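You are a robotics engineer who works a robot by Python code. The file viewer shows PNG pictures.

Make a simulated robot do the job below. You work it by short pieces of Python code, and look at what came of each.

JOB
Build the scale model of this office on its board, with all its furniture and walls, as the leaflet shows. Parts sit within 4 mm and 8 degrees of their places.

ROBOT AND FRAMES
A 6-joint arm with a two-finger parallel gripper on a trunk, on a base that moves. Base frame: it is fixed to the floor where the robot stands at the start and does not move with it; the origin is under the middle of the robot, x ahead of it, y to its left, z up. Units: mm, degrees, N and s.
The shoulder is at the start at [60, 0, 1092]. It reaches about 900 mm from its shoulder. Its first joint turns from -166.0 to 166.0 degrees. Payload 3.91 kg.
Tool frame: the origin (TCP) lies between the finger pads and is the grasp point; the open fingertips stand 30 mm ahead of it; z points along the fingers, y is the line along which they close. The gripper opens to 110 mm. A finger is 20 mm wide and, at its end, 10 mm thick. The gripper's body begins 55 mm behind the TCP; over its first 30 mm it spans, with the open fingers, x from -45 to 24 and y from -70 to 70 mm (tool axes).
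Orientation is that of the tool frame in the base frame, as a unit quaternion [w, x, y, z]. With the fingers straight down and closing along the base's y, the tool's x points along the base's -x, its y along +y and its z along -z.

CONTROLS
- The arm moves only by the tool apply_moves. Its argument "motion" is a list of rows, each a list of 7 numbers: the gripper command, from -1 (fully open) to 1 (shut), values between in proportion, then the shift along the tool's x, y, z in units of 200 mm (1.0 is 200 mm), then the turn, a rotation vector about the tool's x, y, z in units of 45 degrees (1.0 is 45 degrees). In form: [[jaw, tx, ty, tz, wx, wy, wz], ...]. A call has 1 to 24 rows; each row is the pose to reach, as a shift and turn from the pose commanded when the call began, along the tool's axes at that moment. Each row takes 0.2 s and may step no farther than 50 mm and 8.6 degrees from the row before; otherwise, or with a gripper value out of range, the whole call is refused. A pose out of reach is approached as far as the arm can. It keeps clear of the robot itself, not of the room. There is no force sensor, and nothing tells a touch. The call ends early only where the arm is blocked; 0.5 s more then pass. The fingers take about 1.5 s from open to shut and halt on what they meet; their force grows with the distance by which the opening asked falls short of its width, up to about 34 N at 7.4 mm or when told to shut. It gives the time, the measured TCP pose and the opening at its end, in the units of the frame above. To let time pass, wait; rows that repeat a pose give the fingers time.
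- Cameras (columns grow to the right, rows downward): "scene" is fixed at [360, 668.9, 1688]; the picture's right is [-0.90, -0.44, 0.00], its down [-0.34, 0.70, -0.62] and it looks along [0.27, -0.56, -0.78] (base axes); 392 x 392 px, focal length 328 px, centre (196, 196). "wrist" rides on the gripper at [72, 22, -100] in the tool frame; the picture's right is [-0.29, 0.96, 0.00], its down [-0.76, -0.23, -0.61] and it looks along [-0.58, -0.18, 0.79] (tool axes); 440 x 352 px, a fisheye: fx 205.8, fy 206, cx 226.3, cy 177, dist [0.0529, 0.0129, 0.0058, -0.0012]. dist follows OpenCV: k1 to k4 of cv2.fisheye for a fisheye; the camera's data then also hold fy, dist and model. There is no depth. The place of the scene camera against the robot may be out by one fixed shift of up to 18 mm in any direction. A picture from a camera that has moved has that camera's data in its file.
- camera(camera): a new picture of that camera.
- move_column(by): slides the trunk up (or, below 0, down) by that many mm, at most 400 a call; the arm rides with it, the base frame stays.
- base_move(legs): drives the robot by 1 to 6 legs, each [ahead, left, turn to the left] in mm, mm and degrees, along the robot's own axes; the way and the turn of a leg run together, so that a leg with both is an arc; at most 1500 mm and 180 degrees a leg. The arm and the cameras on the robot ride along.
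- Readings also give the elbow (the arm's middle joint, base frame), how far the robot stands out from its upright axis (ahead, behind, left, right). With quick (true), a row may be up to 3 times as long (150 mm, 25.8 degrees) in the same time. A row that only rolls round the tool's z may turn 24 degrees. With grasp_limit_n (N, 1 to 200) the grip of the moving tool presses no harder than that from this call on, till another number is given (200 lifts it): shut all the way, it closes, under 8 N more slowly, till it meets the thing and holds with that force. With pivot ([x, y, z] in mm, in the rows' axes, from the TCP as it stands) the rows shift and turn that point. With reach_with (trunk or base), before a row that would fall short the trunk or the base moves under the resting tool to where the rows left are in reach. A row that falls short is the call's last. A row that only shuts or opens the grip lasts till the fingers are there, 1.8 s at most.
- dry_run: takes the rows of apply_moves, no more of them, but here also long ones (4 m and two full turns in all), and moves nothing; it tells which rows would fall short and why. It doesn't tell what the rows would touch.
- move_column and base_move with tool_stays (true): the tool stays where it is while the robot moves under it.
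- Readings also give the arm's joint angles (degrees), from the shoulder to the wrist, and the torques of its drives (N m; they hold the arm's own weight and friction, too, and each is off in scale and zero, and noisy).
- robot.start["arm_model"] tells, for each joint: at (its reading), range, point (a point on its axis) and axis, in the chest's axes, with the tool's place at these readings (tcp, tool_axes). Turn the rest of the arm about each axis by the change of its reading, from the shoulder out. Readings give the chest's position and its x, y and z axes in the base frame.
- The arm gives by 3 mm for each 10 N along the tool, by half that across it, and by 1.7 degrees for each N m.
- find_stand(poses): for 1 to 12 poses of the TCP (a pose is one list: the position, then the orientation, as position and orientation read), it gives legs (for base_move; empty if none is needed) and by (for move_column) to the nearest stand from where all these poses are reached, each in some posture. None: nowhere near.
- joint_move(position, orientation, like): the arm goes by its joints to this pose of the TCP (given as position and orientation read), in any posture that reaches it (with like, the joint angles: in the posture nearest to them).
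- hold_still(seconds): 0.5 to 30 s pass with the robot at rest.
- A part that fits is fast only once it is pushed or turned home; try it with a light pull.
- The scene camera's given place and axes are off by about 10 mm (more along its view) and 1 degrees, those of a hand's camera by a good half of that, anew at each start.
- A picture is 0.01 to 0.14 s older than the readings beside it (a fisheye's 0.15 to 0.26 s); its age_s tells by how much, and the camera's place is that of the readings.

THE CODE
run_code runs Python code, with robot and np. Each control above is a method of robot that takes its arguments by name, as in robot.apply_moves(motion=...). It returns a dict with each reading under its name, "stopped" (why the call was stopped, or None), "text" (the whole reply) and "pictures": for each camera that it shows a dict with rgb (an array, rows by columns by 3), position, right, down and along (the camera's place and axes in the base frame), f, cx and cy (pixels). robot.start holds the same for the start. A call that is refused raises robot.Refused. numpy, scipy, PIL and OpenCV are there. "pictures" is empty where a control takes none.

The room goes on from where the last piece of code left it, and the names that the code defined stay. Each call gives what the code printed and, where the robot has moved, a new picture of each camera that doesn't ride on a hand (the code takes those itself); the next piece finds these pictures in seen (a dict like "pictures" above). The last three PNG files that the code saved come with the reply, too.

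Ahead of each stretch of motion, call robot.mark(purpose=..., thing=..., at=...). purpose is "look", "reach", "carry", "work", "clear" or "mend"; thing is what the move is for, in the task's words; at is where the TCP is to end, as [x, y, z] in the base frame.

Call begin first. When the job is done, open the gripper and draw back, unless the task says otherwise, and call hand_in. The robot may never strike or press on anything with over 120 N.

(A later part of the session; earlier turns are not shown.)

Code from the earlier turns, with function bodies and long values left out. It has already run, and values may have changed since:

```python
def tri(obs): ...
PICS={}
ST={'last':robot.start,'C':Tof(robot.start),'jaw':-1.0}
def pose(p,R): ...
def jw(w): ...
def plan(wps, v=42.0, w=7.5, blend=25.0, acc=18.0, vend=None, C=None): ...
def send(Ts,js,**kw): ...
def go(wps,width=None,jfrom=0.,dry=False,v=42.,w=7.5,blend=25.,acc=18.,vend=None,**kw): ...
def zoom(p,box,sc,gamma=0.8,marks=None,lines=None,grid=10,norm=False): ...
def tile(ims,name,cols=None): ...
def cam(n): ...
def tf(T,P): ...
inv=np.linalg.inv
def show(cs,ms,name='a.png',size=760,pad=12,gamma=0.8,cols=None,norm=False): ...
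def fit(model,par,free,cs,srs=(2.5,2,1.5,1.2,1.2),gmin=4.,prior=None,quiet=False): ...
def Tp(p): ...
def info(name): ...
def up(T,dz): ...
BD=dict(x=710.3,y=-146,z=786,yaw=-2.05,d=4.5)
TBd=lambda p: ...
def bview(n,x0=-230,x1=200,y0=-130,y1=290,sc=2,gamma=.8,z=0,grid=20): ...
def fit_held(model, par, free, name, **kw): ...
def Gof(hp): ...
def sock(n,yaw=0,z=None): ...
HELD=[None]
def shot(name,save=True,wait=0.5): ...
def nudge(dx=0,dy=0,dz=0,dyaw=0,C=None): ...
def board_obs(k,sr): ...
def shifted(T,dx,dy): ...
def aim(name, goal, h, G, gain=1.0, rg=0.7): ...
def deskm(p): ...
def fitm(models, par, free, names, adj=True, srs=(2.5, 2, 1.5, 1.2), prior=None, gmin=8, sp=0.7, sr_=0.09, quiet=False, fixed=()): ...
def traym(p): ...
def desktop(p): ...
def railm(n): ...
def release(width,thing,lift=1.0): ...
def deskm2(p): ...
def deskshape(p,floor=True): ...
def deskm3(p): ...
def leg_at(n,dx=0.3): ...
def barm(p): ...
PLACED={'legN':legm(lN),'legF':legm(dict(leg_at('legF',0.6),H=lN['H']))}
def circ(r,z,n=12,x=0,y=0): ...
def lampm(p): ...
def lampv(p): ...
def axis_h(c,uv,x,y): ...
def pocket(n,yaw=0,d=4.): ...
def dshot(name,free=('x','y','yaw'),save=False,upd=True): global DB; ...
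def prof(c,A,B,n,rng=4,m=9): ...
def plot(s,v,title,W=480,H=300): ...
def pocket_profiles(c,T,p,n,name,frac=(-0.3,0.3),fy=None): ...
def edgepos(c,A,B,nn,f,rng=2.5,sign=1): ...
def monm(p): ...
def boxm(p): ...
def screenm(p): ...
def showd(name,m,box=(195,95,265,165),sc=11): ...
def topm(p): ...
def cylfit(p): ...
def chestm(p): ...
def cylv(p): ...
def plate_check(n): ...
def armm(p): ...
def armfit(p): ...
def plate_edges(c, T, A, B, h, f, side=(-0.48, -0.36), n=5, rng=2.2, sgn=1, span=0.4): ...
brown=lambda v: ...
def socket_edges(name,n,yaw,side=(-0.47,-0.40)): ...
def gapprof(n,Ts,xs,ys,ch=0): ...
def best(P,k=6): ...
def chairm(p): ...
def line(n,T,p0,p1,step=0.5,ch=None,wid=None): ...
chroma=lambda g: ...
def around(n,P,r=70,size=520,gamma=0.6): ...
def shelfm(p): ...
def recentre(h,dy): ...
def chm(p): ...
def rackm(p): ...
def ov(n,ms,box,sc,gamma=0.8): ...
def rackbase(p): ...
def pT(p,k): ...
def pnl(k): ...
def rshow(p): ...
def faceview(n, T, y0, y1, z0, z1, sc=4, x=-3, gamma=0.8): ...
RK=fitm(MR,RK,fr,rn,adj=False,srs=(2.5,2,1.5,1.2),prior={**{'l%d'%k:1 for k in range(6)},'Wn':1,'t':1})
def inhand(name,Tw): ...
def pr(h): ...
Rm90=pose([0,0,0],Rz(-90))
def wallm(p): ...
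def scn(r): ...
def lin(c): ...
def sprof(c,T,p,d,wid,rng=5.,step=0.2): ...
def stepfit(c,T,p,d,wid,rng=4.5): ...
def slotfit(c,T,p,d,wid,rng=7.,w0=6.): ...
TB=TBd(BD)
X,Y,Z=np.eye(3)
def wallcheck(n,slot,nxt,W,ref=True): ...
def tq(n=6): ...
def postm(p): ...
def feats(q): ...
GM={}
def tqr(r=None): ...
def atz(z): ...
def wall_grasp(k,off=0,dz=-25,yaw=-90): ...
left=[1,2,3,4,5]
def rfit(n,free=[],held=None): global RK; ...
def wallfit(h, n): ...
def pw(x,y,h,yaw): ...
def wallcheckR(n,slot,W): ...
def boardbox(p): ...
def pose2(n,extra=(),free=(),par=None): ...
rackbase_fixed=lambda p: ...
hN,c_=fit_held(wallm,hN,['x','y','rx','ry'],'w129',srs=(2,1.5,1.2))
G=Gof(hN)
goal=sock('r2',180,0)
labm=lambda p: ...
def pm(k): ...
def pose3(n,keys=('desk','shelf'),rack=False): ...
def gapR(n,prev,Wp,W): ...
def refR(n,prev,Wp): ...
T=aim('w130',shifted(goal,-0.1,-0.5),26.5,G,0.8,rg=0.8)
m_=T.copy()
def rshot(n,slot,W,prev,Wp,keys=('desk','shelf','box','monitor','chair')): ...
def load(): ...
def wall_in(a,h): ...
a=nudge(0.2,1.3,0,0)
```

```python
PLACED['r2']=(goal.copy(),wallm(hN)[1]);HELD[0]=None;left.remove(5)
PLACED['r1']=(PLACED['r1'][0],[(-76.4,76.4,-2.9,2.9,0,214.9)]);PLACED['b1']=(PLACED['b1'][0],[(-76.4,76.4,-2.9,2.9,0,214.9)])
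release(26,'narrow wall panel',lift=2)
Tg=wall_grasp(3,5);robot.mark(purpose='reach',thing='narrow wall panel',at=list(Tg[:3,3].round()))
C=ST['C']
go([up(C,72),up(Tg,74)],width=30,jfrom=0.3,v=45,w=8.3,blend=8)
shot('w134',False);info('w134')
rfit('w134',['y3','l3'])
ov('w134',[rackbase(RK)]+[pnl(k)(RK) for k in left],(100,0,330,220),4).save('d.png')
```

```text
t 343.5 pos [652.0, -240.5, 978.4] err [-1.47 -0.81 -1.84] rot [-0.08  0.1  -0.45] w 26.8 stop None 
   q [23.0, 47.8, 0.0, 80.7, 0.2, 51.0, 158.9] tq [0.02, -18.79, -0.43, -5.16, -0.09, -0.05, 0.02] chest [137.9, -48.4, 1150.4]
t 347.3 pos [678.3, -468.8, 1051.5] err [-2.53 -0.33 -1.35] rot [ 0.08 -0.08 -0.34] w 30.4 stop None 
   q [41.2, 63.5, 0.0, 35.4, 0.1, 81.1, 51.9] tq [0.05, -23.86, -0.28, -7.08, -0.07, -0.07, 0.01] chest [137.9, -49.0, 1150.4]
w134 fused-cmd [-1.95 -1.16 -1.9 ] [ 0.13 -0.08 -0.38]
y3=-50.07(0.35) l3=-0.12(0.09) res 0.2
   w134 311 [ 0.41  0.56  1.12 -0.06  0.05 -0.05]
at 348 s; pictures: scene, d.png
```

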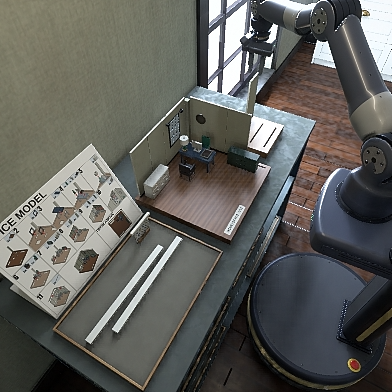

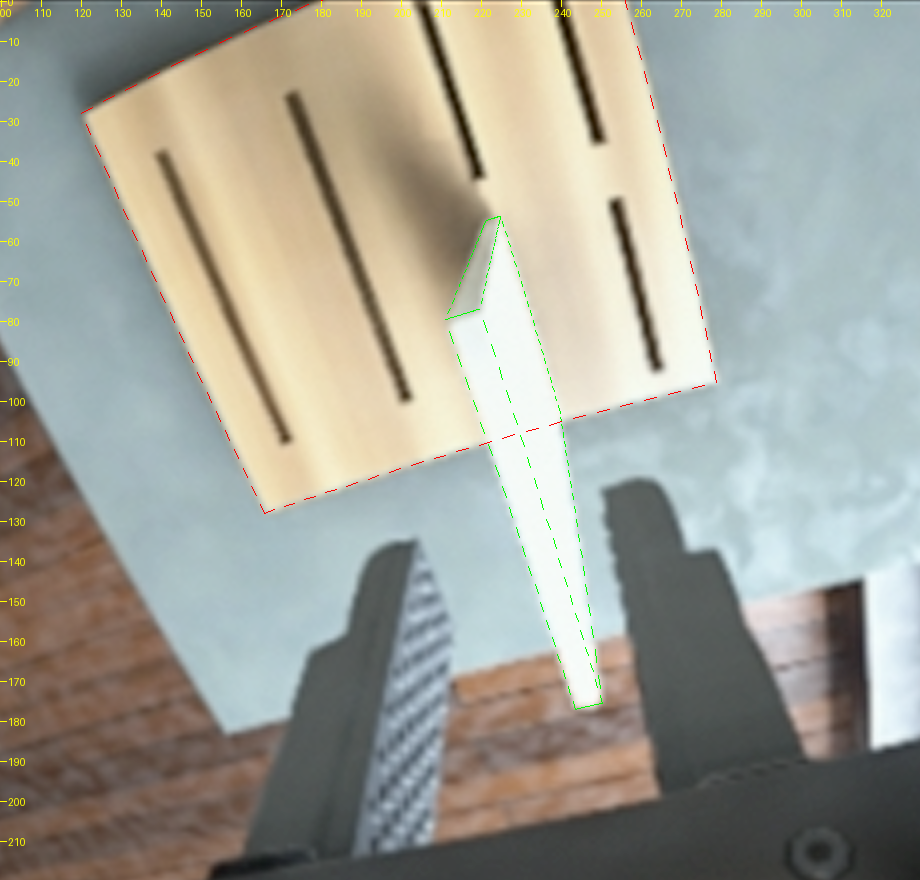

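```python
Tg=wall_grasp(3,5)
T=aim('w134',Tg,0,np.eye(4),0.6);m_=T.copy();m_[2,3]+=55
go([m_,T],width=22,v=28,blend=10)
shot('w135',False);info('w135');rfit('w135',['l3'])
h=inhand('w135',pT(RK,3)@Rm90);pr(h);h.update(W=88.6,t=5.8,H=214.9)
h,c_=fit_held(wallm,h,['x','y','rx','ry'],'w135',srs=(2,1.5,1.2));off=tf(Tp(h),(-5,0,185))[0];print('at pads',off)
```

```text
t 349.0 pos [681.9, -468.6, 976.3] err [ 0.07 -0.64 -3.32] rot [ 0.22 -0.03 -0.16] w 22.4 stop None 
   q [41.0, 68.8, 0.0, 38.3, 0.1, 73.0, 51.6] tq [0.33, -24.39, -0.29, -6.72, -0.02, -0.11, -0.05] chest [138.0, -49.1, 1150.4]
w135 fused-cmd [-0.11 -0.19 -3.35] [ 0.17 -0.05 -0.21]
l3=-0.21(0.09) res 0.25
   w135 293 [ 0.12  1.06  0.6  -0.11  0.09 -0.  ]
{'x': 6.19, 'y': -0.21, 'z': -187.89, 'yaw': -0.09, 'rx': 0.28, 'ry': -0.01}
x=5.59(0.48) y=-0.44(0.25) rx=0.17(0.07) ry=0.19(0.13) n [156] res 0.10702122963142464
at pads [ 1.19 -0.97 -2.87]
at 350 s; pictures: scene
```

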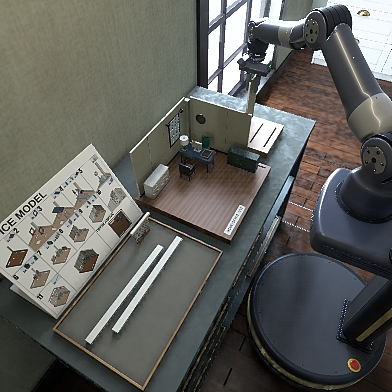

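```python
C=ST['C'];T=pose(C[:3,3]-0.7*C[:3,1],C[:3,:3])
send([T,T],[jw(14),jw(0)],grasp_limit_n=34)
shot('w136',False);info('w136');rfit('w136',held=3)
hN=inhand('w136',pT(RK,3)@Rm90);pr(hN);hN.update(W=88.6,t=5.8,H=214.9)
hN,c_=fit_held(wallm,hN,['x','y','rx','ry'],'w136',srs=(2,1.5,1.2));hN['yaw']=0.0
wallfit(hN,'w136')
hN.update(y=0.8,rx=0.2,x=hN['x']+0.3,ry=hN['ry']-0.1)
G=Gof(hN);HELD[0]=(G,wallm(hN)[1]);goal=sock('r3',180,0);Td=goal@inv(G);print(Td.round(2))
g=goal[:3,3]
robot.mark(purpose='carry',thing='narrow wall panel',at=list(Td[:3,3].round()))
W=[up(ST['C'],46),pw(660,-420,52,-108),pw(600,-325,52,-150),pw(g[0]-9,g[1]-16,48,-182),up(shifted(goal,-5,-0.5),35)@inv(G)]
for T,_ in plan(W,30.,7.,12.,12.,None)[-6:]:
    P=T@G;print(tf(P,(-44,0,0))[0].round(),tf(P,(44,0,0))[0].round())
assert ST['last']['width']>4
go(W,blend=12,v=30,acc=12,w=7)
rshot('w137','r3',88.6,'r2',88.8,('desk','shelf','box'));wallfit(hN,'w137')
c=cam('w137');Tw=PICS['w137']['Tb']@G
ov('w137',[boardbox(0),(Tw,wallm(hN)[1]),PLACED['r2'],PLACED['shelf'],PLACED['desk']],(60,0,340,200),5).save('c.png')
```

```text
t 350.5 pos [680.3, -467.5, 977.2] err [-0.84  0.43 -2.42] rot [-0.11 -0.02 -0.16] w 5.1 stop None 
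   q [41.0, 68.6, 0.0, 38.7, 0.0, 72.7, 51.7] tq [0.03, -23.45, -0.32, -7.11, -0.06, -0.01, 0.03] chest [138.0, -49.1, 1150.4]
w136 fused-cmd [-0.26  0.2  -2.45] [-0.07 -0.06 -0.14]
 res 0.1
   w136 193 [-0.81  0.62 -0.1   0.04  0.05 -0.05]
{'x': 5.8, 'y': 1.4, 'z': -188.1, 'yaw': -0.12, 'rx': 0.23, 'ry': 0.08}
x=3.34(0.67) y=1.19(0.36) rx=0.27(0.10) ry=0.73(0.18) n [131] res 0.19710612743065253
{'top_end': -0.19, 'top_f': -0.08, 'top_b': -0.22, 'bot': [0.11, -0.04, 0.36, 0.12], 'vb': [0.98, -0.39, -0.55, -0.2, 0.85], 'vf': [1.54, 0.81, 0.38, -0.03, 0.45], 'bend': -2.44}
[[   1.     -0.03   -0.01  565.13]
 [  -0.03   -1.      0.   -237.52]
 [  -0.01   -0.     -1.    976.25]
 [   0.      0.      0.      1.  ]]
[ 628. -291.  840.] [ 547. -324.  840.]
[ 620. -281.  839.] [ 535. -304.  839.]
[ 610. -271.  838.] [ 523. -284.  838.]
[ 601. -261.  837.] [ 513. -264.  837.]
[ 596. -248.  830.] [ 508. -245.  830.]
[ 598. -239.  823.] [ 510. -236.  823.]
t 355.4 pos [563.0, -239.8, 1007.1] err [ 2.88 -1.95 -4.15] rot [0.02 0.06 0.13] w 5.1 stop None 
   q [27.8, 35.8, 0.0, 97.2, 0.0, 47.7, 154.1] tq [0.54, -14.87, -0.19, -5.21, -0.07, -0.02, -0.09] chest [137.6, -48.4, 1150.4]
 res 0.21
   w137 318 [ 1.21 -0.13 -0.11  0.19  0.04  0.02]
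   j1 0.20 j2 -0.82 j4 -0.06 j5 -0.09 j6 -0.04
rel [-3.05 -1.35 30.98  0.19  0.1   0.16] | edge(out+) [0.48 0.39 0.39 0.59 0.23] | panel [0.89 0.86 0.9  0.88] | sum 1.84
neighbour sum [-0.25 -0.18 -0.2 ]
prev end -102.49 (model -102.32) held end -106.08 gap at top 3.58
{'top_end': -0.91, 'top_f': 0.25, 'top_b': -0.42, 'bot': [0.75, 0.78, 0.83, 0.72], 'vb': [-0.15, -1.29, -0.95, -0.3, -0.93], 'vf': [1.79, 1.91, 1.88, 1.65, 0.54], 'bend': -2.45}
at 356 s; pictures: scene, w137r.png, c.png
```

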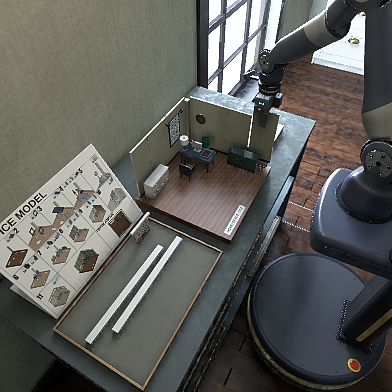

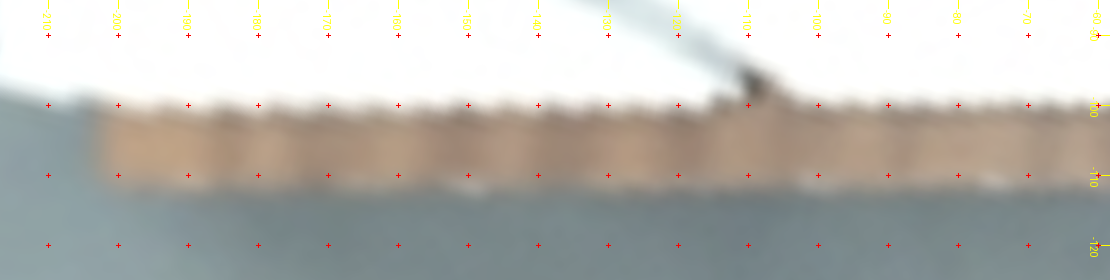

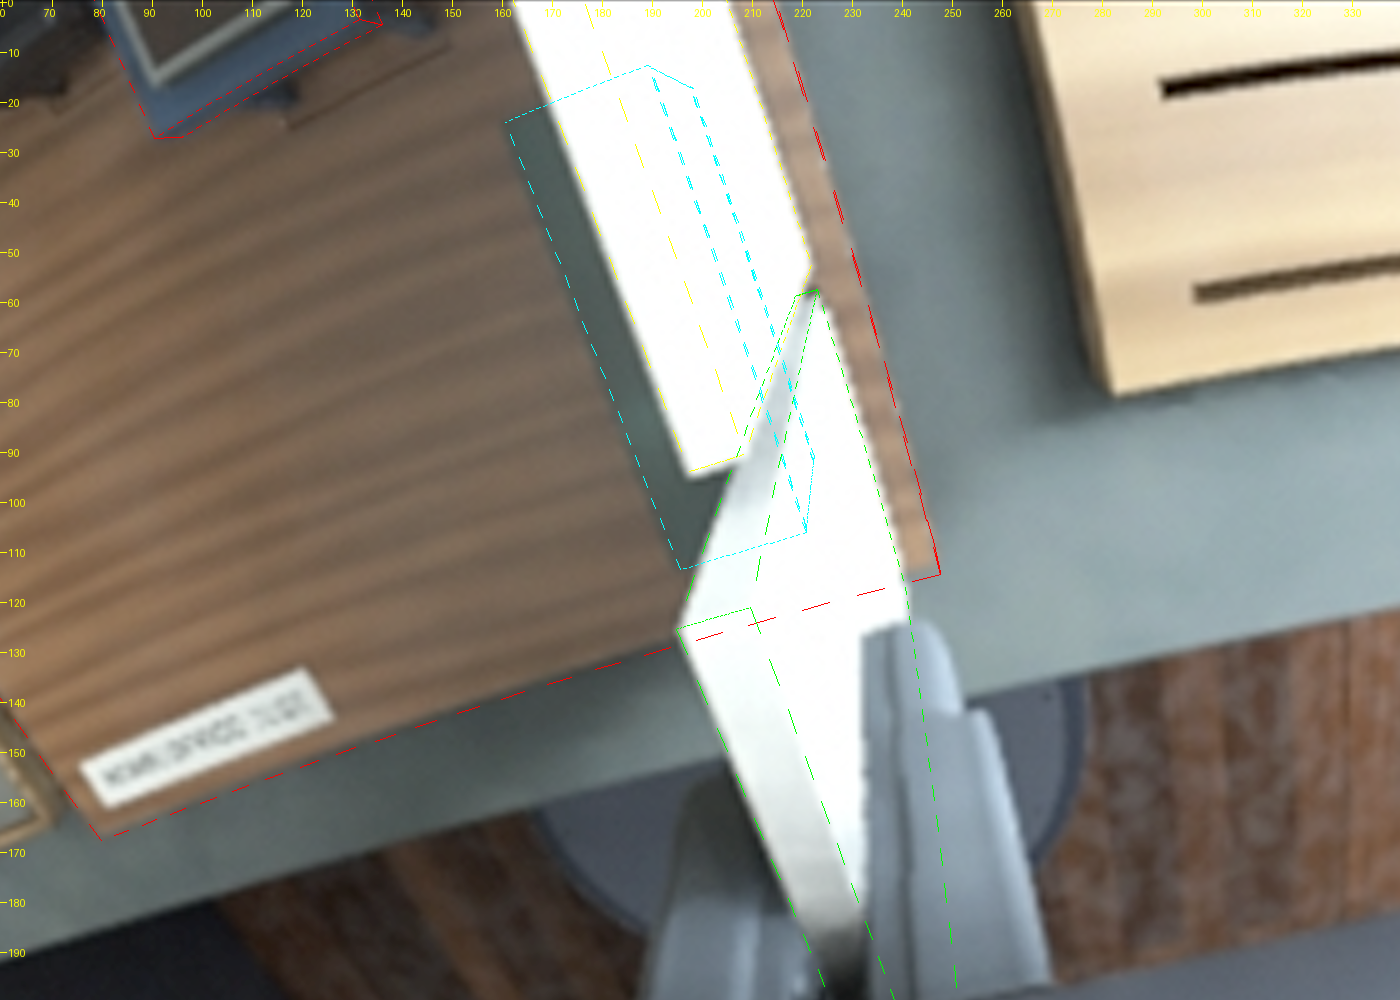

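```python
hN.update(x=5.85,ry=0.05);G=Gof(hN);HELD[0]=(G,wallm(hN)[1]);PICS['w137']['held']=HELD[0]
BD.update(out_x=-16.7,out_a=375.2)
def boardbox(p): return TBd(BD),[(-203.9,170.5,-111.4,263.0,-28,0)]
pose3('w137',('desk','shelf','box'));wallcheckR('w137','r3',88.6);refR('w137','r2',88.8);gapR('w137','r2',88.8,88.6);wallfit(hN,'w137')
c=cam('w137');print('front edge',stepfit(c,TB,(-203.9,-106,0),X,3*Y,4),[round(stepfit(c,TB,(-203.9,y,0),X,10*Y,5),2) for y in(-10,30,80)])
ov('w137',[(PICS['w137']['Tb']@G,wallm(hN)[1]),PLACED['r2']],(185,45,245,135),11).save('d.png')
```

```text
res 0.17
   w137 363 [ 0.97  0.36  0.33  0.1   0.03 -0.04]
rel [-5.5  -1.17 31.44  0.1   0.67  0.1 ] | edge(out+) [0.39 0.28 0.27 0.45 0.06] | panel [0.87 0.84 0.9  0.87] | sum 1.76
neighbour sum [-0.25 -0.21 -0.22]
prev end -102.81 (model -102.32) held end -106.69 gap at top 3.88
{'top_end': -0.91, 'top_f': 0.14, 'top_b': -0.5, 'bot': [0.83, 0.81, 0.82, 0.62], 'vb': [-3.19, -2.26, -2.01, -0.99, -1.17], 'vf': [-0.26, 0.42, 0.75, 1.13, 0.25], 'bend': 0.61}
front edge 1.5568374662478788 [np.float64(0.86), np.float64(0.66), np.float64(1.15)]
at 356 s; pictures: d.png
```

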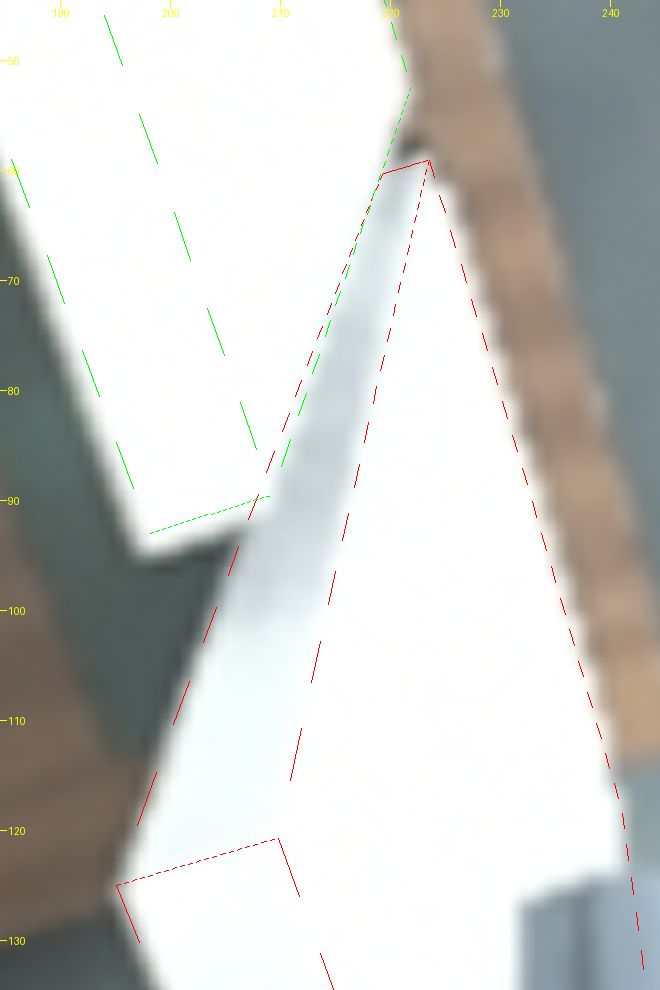

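```python
T=aim('w137',shifted(goal,-0.2,-0.1),26.8,G,0.88,rg=0.85)
m_=T.copy();m_[2,3]=(T[2,3]+ST['C'][2,3])/2
go([m_,T],v=10,blend=3)
rshot('w138','r3',88.6,'r2',88.8,('desk','shelf','box'))
```

```text
t 356.6 pos [564.5, -238.9, 1004.8] err [ 1.33 -2.11 -1.88] rot [-0.01 -0.17 -0.36] w 5.1 stop None 
   q [27.6, 36.1, 0.0, 97.4, 0.1, 46.5, 154.7] tq [0.54, -14.73, -0.31, -5.4, -0.01, 0.01, -0.08] chest [137.6, -48.4, 1150.4]
 res 0.18
   w138 383 [0.44 0.38 0.25 0.07 0.06 0.04]
   j1 0.20 j2 -0.57 j4 -0.04 j5 -0.06 j6 -0.01
rel [-0.59 -1.24 27.85 -0.02 -0.03 -0.39] | edge(out+) [0.55 0.5  0.53 0.68 0.15] | panel [0.79 0.77 0.82 0.77] | sum 1.49
neighbour sum [-0.43 -0.05 -0.17]
prev end -102.41 (model -102.32) held end -104.03 gap at top 1.62
at 357 s; pictures: scene, w138r.png
```

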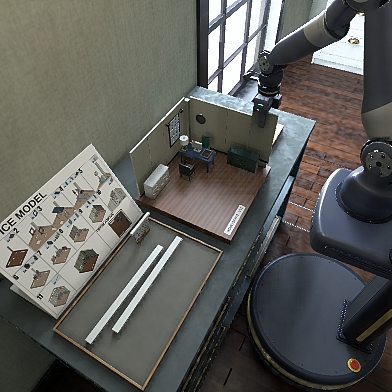

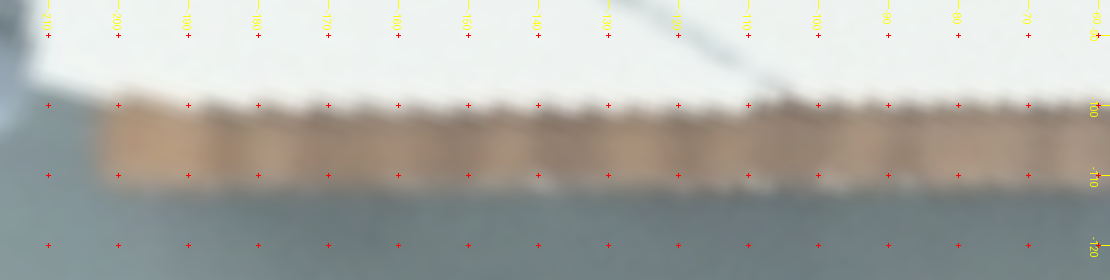

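```python
send([nudge(0.3,0.65,-1.5,0.22)],[ST['jaw']])
rshot('w139','r3',88.6,'r2',88.8,('desk','shelf','box'))
```

```text
t 357.5 pos [564.5, -237.6, 1002.8] err [ 1.01 -1.45 -2.38] rot [-0.   -0.06  0.11] w 5.1 stop None 
   q [27.5, 36.3, 0.0, 97.4, 0.1, 46.3, 154.3] tq [0.09, -14.85, -0.3, -4.93, -0.05, -0.1, -0.1] chest [137.6, -48.4, 1150.4]
 res 0.18
   w139 377 [ 1.03 -0.39  0.43  0.07  0.04 -0.04]
   j1 0.29 j2 -0.69 j4 -0.11 j5 -0.07 j6 -0.03
rel [-0.48 -0.39 26.42 -0.04  0.08  0.16] | edge(out+) [0.44 0.39 0.18 0.41 0.2 ] | panel [0.85 0.86 0.79 0.78] | sum 0.82
neighbour sum [-0.03 -0.1  -0.33]
prev end -102.08 (model -102.32) held end -103.57 gap at top 1.48
at 358 s; pictures: scene, w139r.png
```

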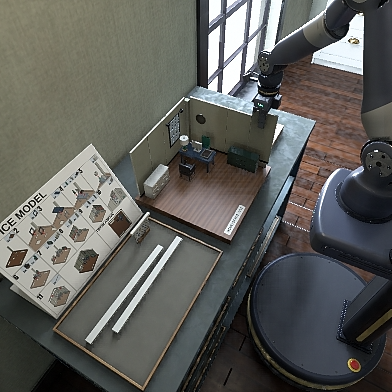

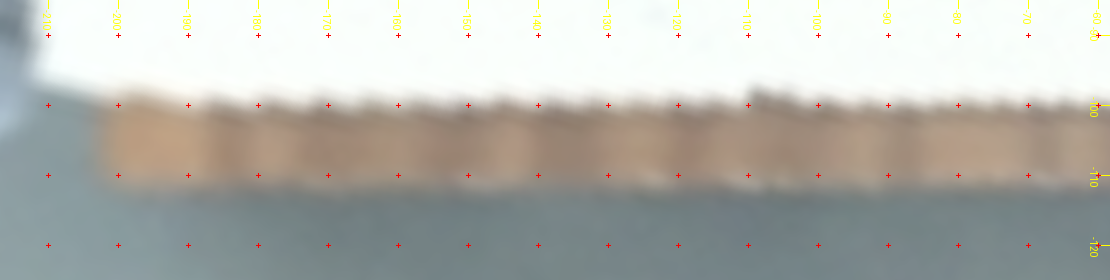

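```python
wall_in(nudge(0.25,0.1,0,0),26.4)
rshot('w140','r3',88.6,'r2',88.8,('desk','shelf','box'))
```

```text
t 359.3 pos [564.6, -237.9, 993.1] err [ 0.85 -1.84 -1.08] rot [-0.12  0.06 -0.  ] w 5.1 stop None 
   q [27.4, 37.4, 0.0, 97.7, 0.0, 45.0, 154.5] tq [-0.29, -15.08, -0.27, -5.11, -0.13, 0.07, 0.01] chest [137.7, -48.4, 1150.4]
   j1 -0.29 j2 -0.37 j4 -0.21 j5 -0.13 j6 0.07
t 360.6 pos [563.2, -238.5, 976.2] err [-0.55 -2.44 -1.08] rot [-0.01 -0.28  0.11] w 5.1 stop None 
   q [27.6, 39.4, 0.0, 98.2, 0.3, 42.3, 154.0] tq [0.7, -14.91, -0.3, -4.22, -0.12, 0.25, -0.02] chest [137.7, -48.4, 1150.4]
   j1 0.70 j2 0.12 j4 0.44 j5 -0.12 j6 0.25
 res 0.16
   w140 381 [ 1.29 -0.21  2.01  0.05  0.05 -0.02]
   j1 0.41 j2 -0.26 j4 0.47 j5 -0.20 j6 0.19
rel [-0.44 -0.28  1.17 -0.03 -0.17  0.12] | edge(out+) [0.12 0.02 0.32 0.25 0.33] | panel [-0.31 -0.3  -0.2  -0.31] | sum -0.27
neighbour sum [-0.2  -0.03 -0.21]
prev end -105.16 (model -102.32) held end -104.40 gap at top -0.75
at 361 s; pictures: scene, w140r.png
```

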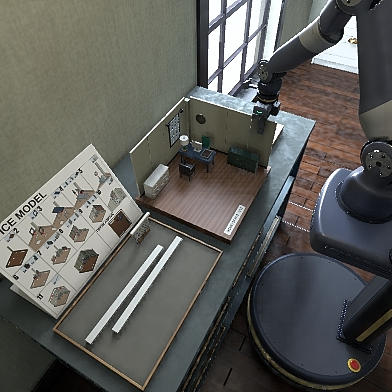

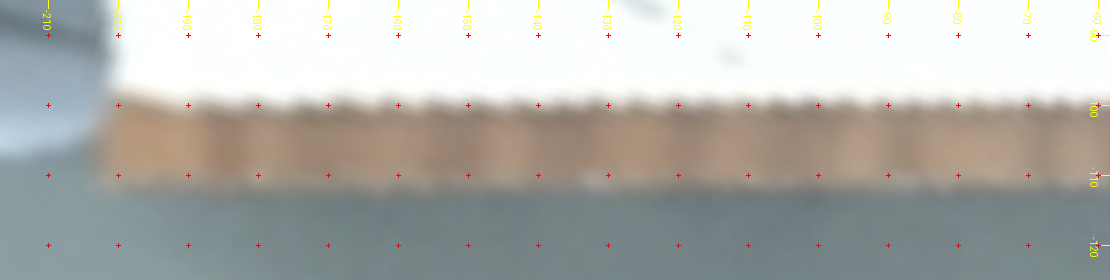

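```python
P=np.array([789,220,812.])
tile([around(n,P,85,520,0.8) for n in('w4','w20','w21','w44','w56','w57')],'a2.png',3)
P2=tf(TB,(146,3,180))[0]
tile([zoom(cam('w116'),(100,0,180,60),8),zoom(cam('w124'),(15,135,95,195),8),zoom(cam('w126'),(80,65,140,110),10.6),zoom(cam('w126'),(0,110,60,155),10.6),zoom(cam('w94'),(180,80,220,110),16),zoom(cam('w124'),(110,55,150,95),12)],'b2.png',3)
```

```text
at 361 s; pictures: a2.png, b2.png
```

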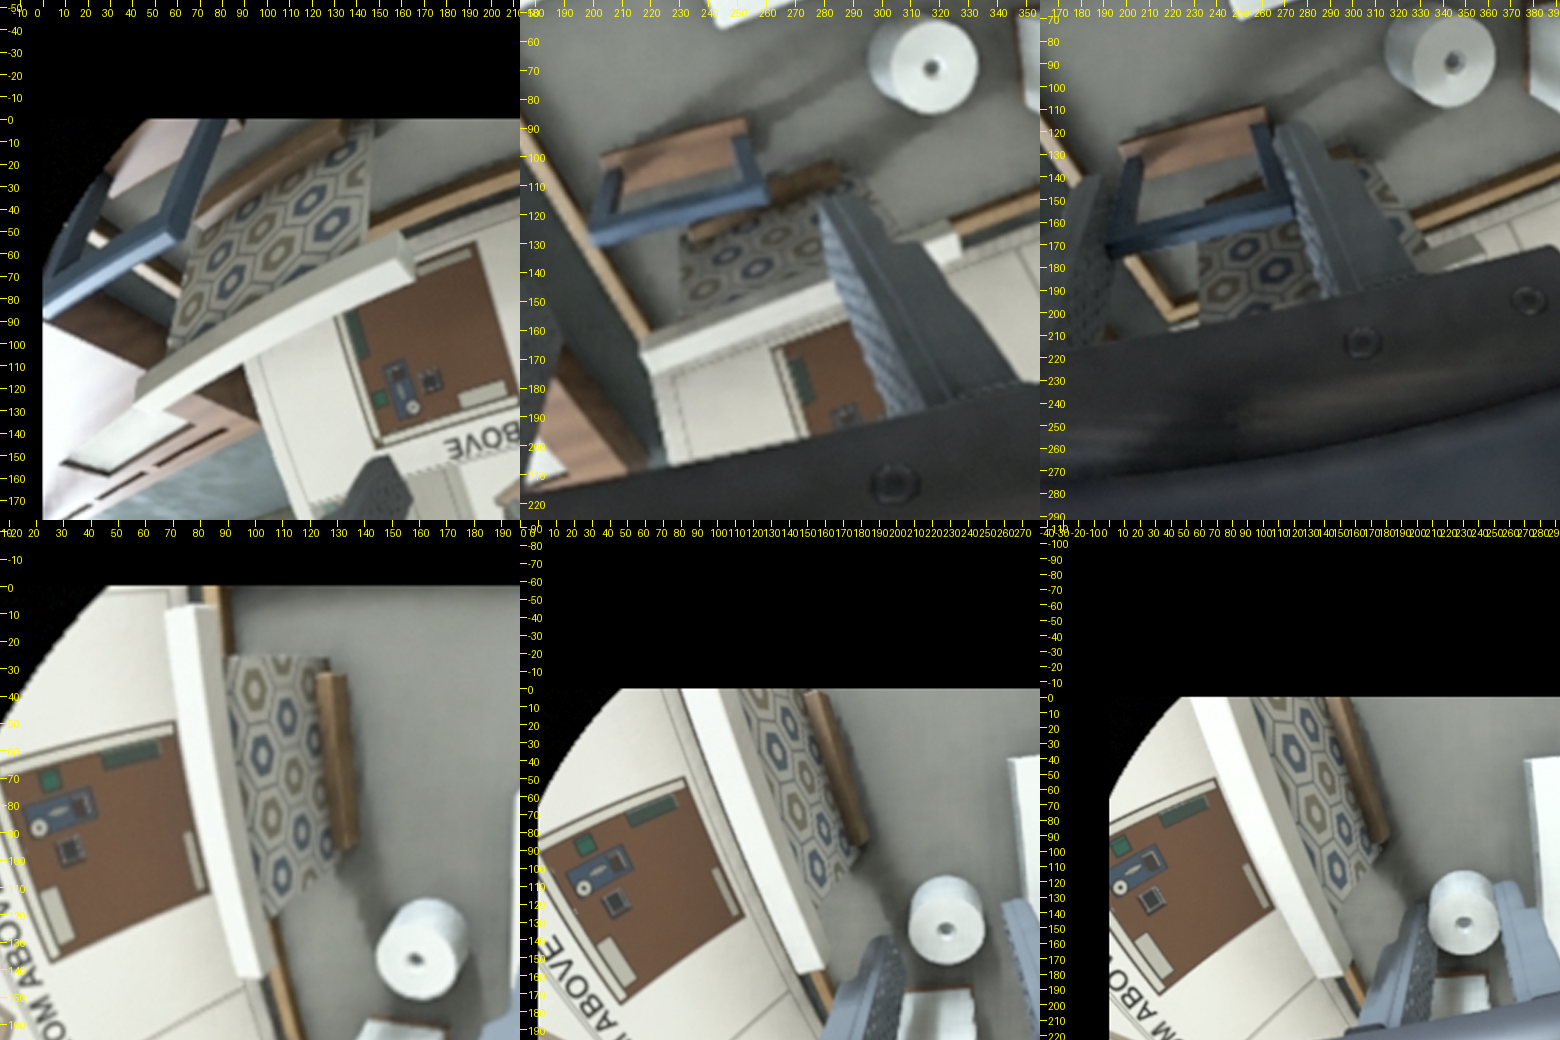

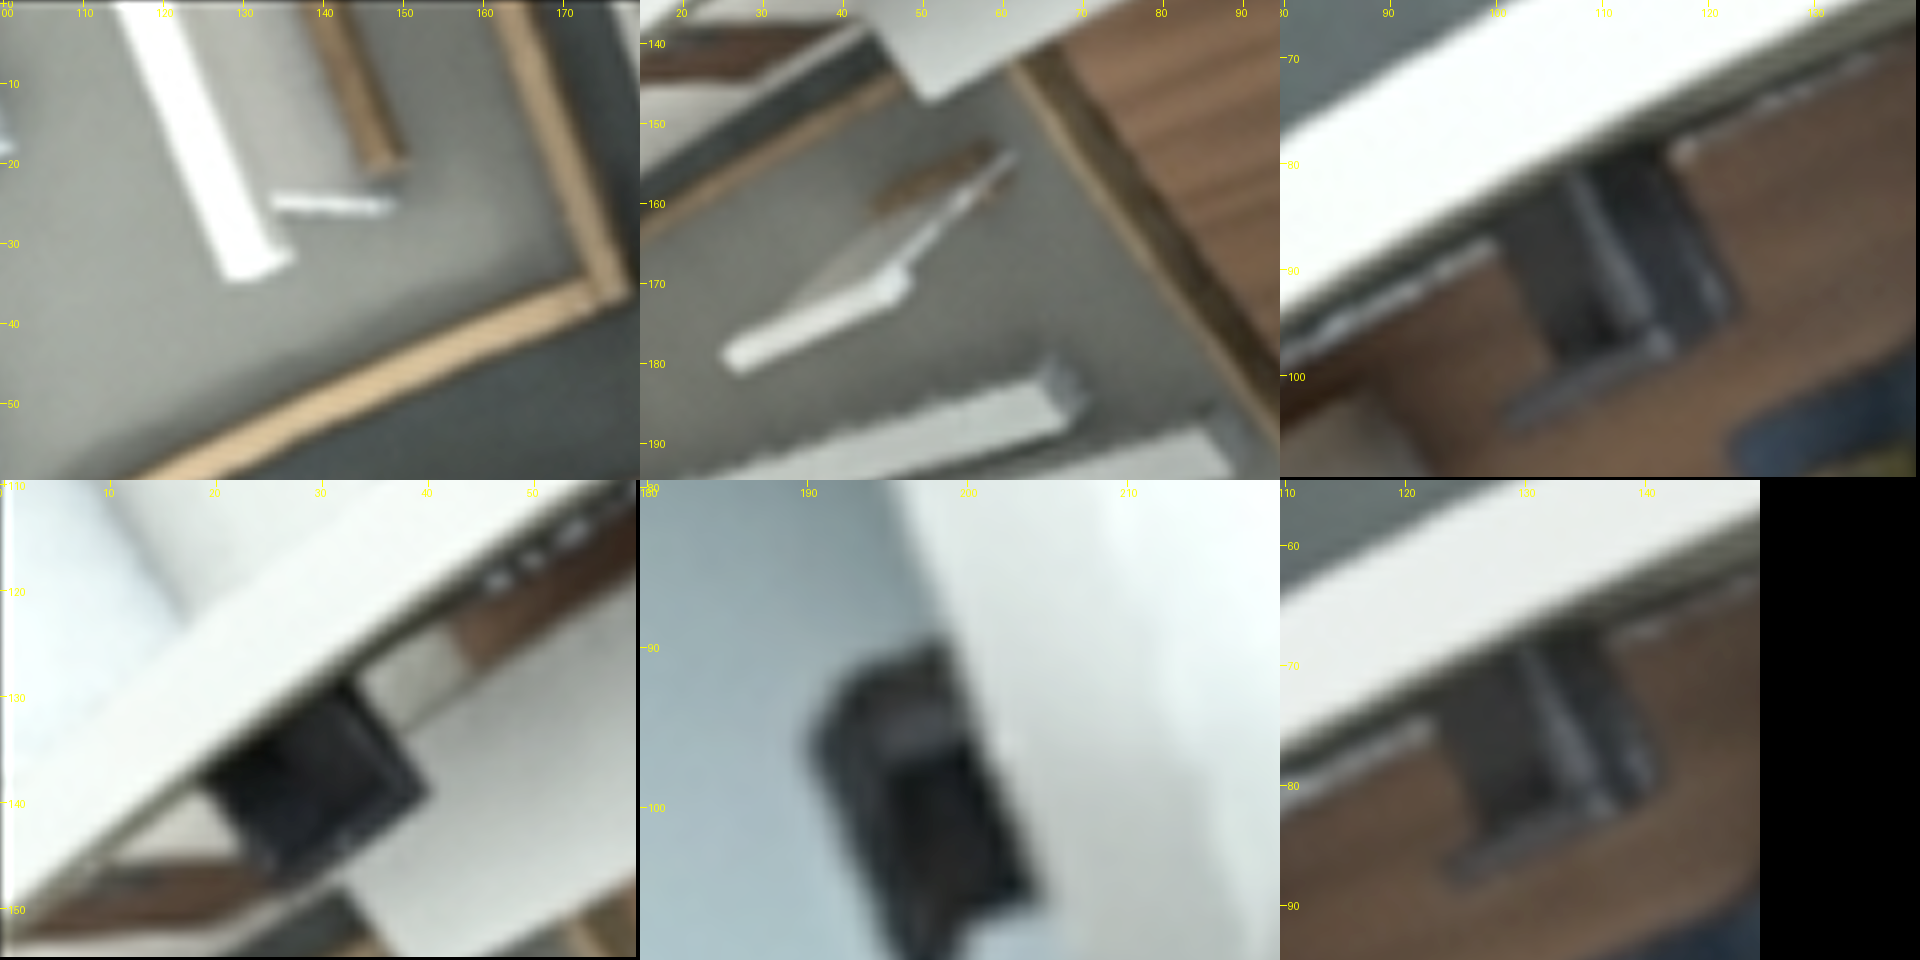

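```python
def blindm(p): return Tp(p),[(-p['a']/2,p['a']/2,-p['L']/2,p['L']/2,-p['h'],0),(p['cx']-p['t']/2,p['cx']+p['t']/2,-p['Wc']/2,p['Wc']/2,-p['D'],-p['h'])]
print(tri([(cam('w44'),(66,8.5)),(cam('w4'),(62,135)),(cam('w20'),(222,176))]),tri([(cam('w44'),(87,143)),(cam('w4'),(163.5,73)),(cam('w56'),(140,161)),(cam('w57'),(132,182))]))
bl=dict(x=787,y=220.5,z=842,yaw=-7,rx=0,ry=0,a=8,L=96,h=8,cx=0,t=2,Wc=74,D=76.5)
bn=['w4','w20','w44','w56','w57','w116']
show(bn,blindm(bl),'c.png',size=520,cols=3)
```

```text
(array([795.6, 172.3, 838.8]), [3.1, 5.5, 2.4]) (array([794.61, 266.35, 844.46]), [2.2, 1.3, 0.8, 1.0])
at 361 s; pictures: c.png
```

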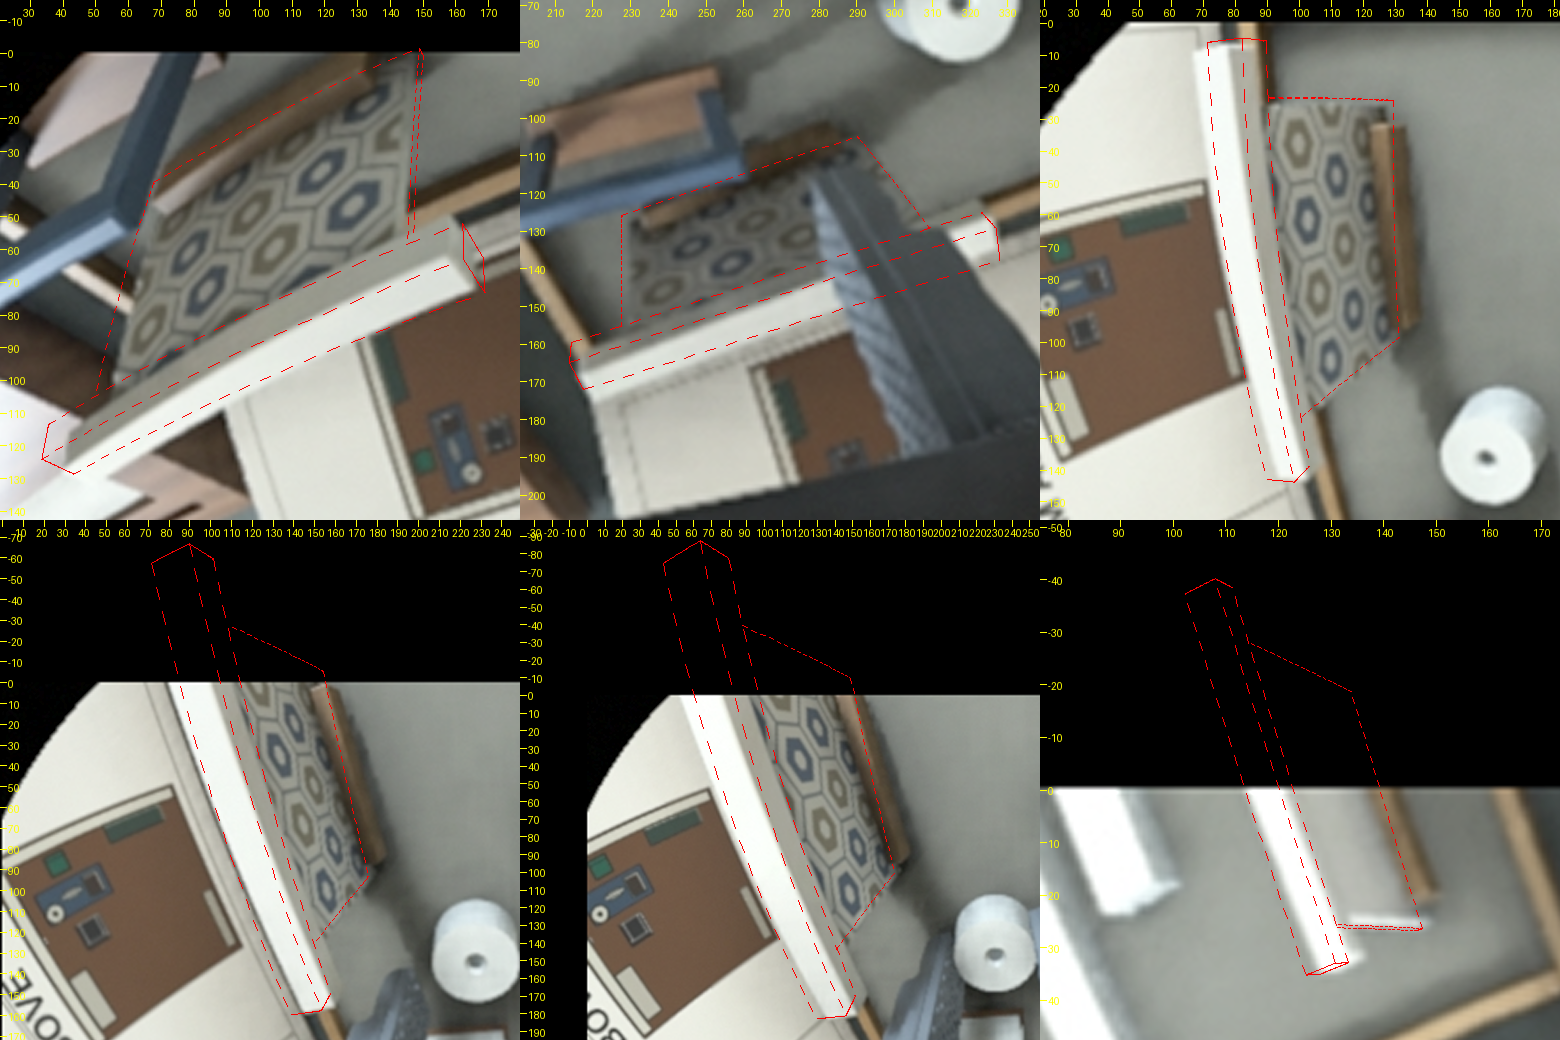

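```python
bl.update(x=789.3,yaw=-5,L=93,Wc=70,z=842)
def rodm(p): return Tp(p),[(-p['a']/2,p['a']/2,-p['L']/2,p['L']/2,-p['h'],0)]
bl=fit(rodm,bl,['x','y','z','yaw','L','a','h'],bn+['w124','w108'],srs=(4,3,2,1.5,1.2),prior={'a':1,'h':1})
bl['D']=bl['z']-765.5
bl=fit(blindm,bl,['Wc','cx','ry','t'],bn,srs=(3,2,1.5,1.2),prior={'t':.5,'ry':1})
show(bn,blindm(bl),'d.png',size=520,cols=3)
```

```text
x=785.25(0.11) y=220.24(0.14) z=845.64(0.17) yaw=-2.57(0.05) L=92.47(0.30) a=7.79(0.04) h=7.99(0.08) n [257, 140, 103, 333, 354, 22, 8] res 0.22080964618363325
Wc=70.77(0.22) cx=0.00(0.26) ry=0.17(0.20) t=0.95(0.47) n [315, 178, 196, 384, 444, 48] res 0.24487759922969882
at 361 s; pictures: d.png
```

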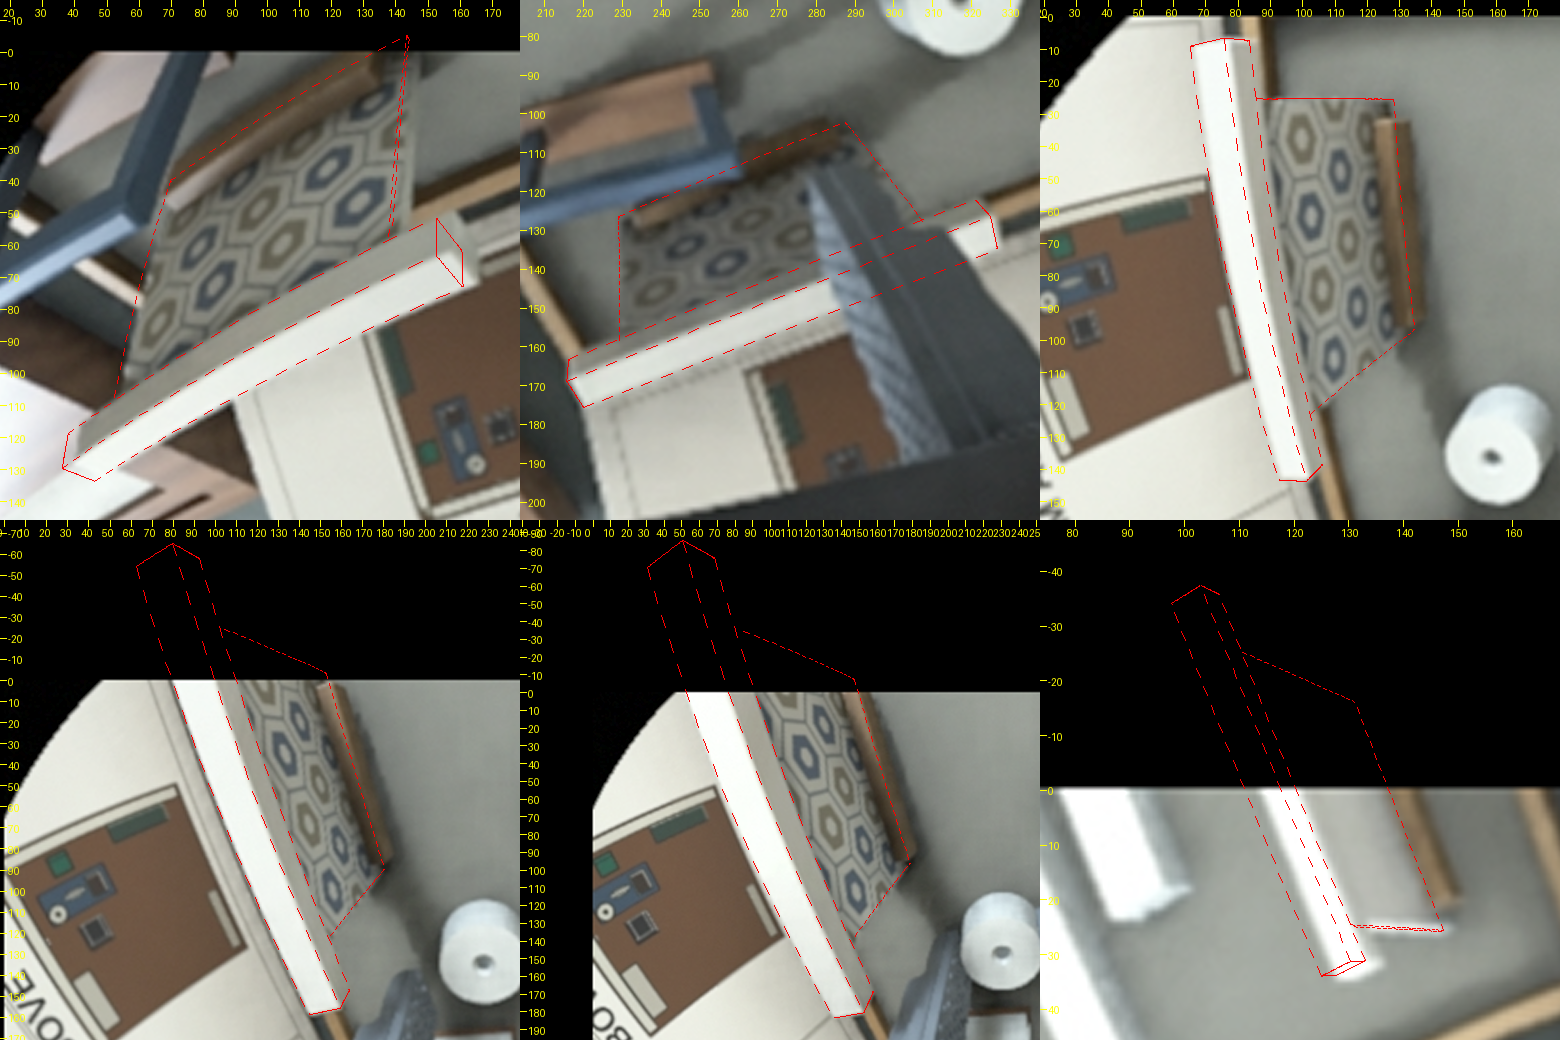

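```python
def hookm(p):
    B=[];x1=p['xw'];x0=x1-p['P'];z0=p['zf']-p['tf'];zf=p['zf']
    for s in(-1,1):
        yo=p['yc']+s*p['Yo'];yi=yo-s*p['Wd'];ys=yo-s*p['ts']
        B+=[(x0,x1,min(yo,yi),max(yo,yi),z0,zf),(x0,x0+p['tl'],min(yo,yi),max(yo,yi),zf,zf+p['hl']),(x0,x1,min(yo,ys),max(yo,ys),zf,zf+p['hs'])]
    return TBd(BD),B
HK=dict(xw=152.7,P=13,zf=185,tf=3,yc=3,Yo=50,Wd=11,ts=2.5,tl=2.5,hl=9,hs=9)
def hk_show(p,name):
    ims=[]
    for n,box in(('w124',(115,58,150,93)),('w126',(92,72,127,107)),('w125',(108,62,143,97)),('w124',(38,102,73,137)),('w126',(12,120,47,155)),('w102',(186,86,221,121))):
        c=dict(cam(n));c['rgb']=np.clip(c['rgb'].astype(float)*2.2,0,255).astype(np.uint8);ims.append(ov(c,[hookm(p)],box,15,0.9))
    tile(ims,name,3)
hk_show(HK,'c.png')
```

```text
at 361 s; pictures: c.png
```

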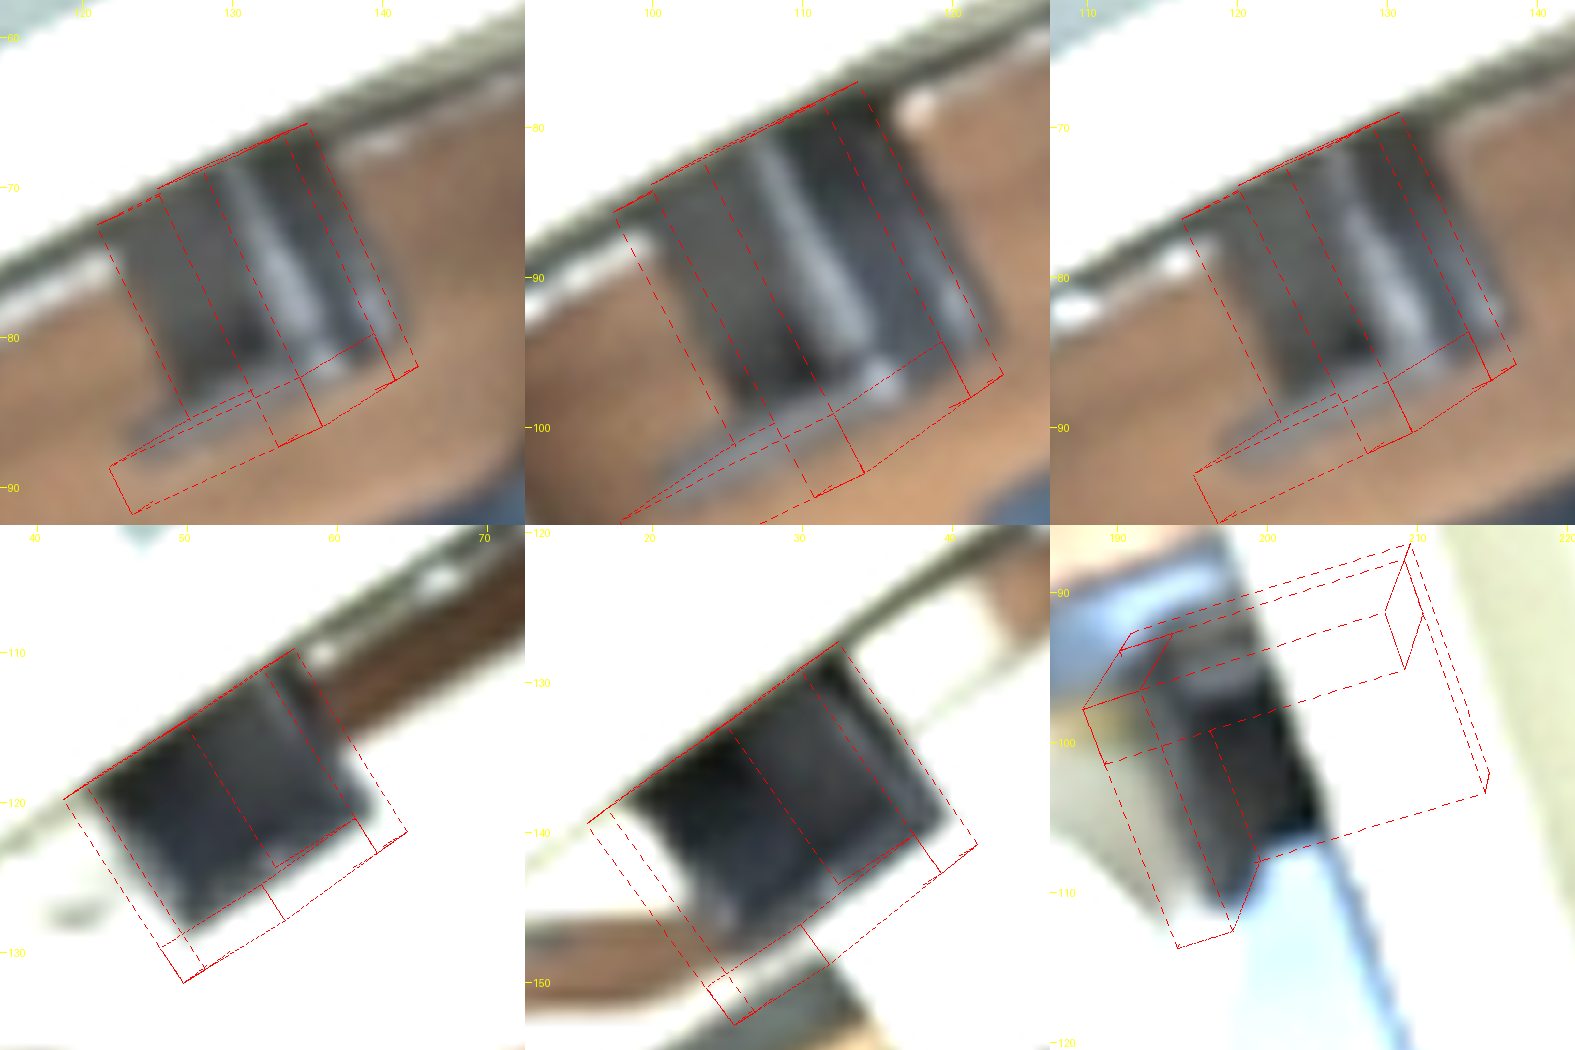

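```python
from PIL import Image
r=robot.camera(camera='scene');im=r['pictures']['scene']['rgb']
Image.fromarray(im).resize((1176,1176),Image.LANCZOS).save('c.png')
print(list(PICS.keys()))
import os;print([f for f in os.listdir('.') if not f.startswith('w')])
```

```text
['w0', 'w1', 'w2', 'w3', 'w4', 'w5', 'w6', 's0', 'w7', 'w8', 'w9', 'w10', 'w11', 'w12', 'w12b', 'w13', 'w14', 'w15', 'w16', 'w17', 'w18', 'w19', 'w20', 'w21', 'w22', 'w23', 'w24', 'w25', 'w26', 's1', 'w27', 'w28', 'w29', 'w30', 'w31', 'w32', 'w33', 's2', 'w34', 'w35', 'w36', 'w37', 'w38', 'w39', 'w40', 'w41', 'w42', 'w43', 'w44', 'w45', 'w46', 'w47', 'w48', 'w49', 'w50', 'w51', 'w52', 'w53', 'w54', 'w55', 'w56', 'w57', 'w58', 'w59', 'w60', 'w61', 'w62', 'w63', 'w64', 'w65', 'w66', 'w67', 'w68', 'w69', 'w70', 'w71', 'w72', 'w73', 'w74', 'w75', 'w76', 's3', 'w77', 'w78', 'w79', 'w80', 'w81', 'w82', 'w83', 'w84', 'w85', 'w86', 'w87', 'w88', 'w89', 'w90', 'w91', 'w92', 'w93', 'w94', 'w95', 'w96', 'w97', 'w98', 'w99', 'w100', 'w101', 'w102', 'w103', 'w104', 'w105', 'w106', 'w107', 'w108', 'w109', 'w110', 'w111', 'w112', 'w113', 'w114', 'w115', 'w116', 'w117', 'w118', 'w119', 'w120', 'w121', 'w122', 'w123', 'w124', 'w125', 'w126', 'w127', 'w128', 'w129', 'w130', 'w131', 'w132', 'w133', 'w134', 'w135', 'w136', 'w137', 'w138', 'w139', 'w140']
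['now.json', '.link', 'a2.png', '.new', 'a.png', '.mark', 'c.png', 'scene.png', '.shown', 'd.png', 'b2.png', 'printed.txt', 'pics', 'b.png']
at 361 s; pictures: c.png
```

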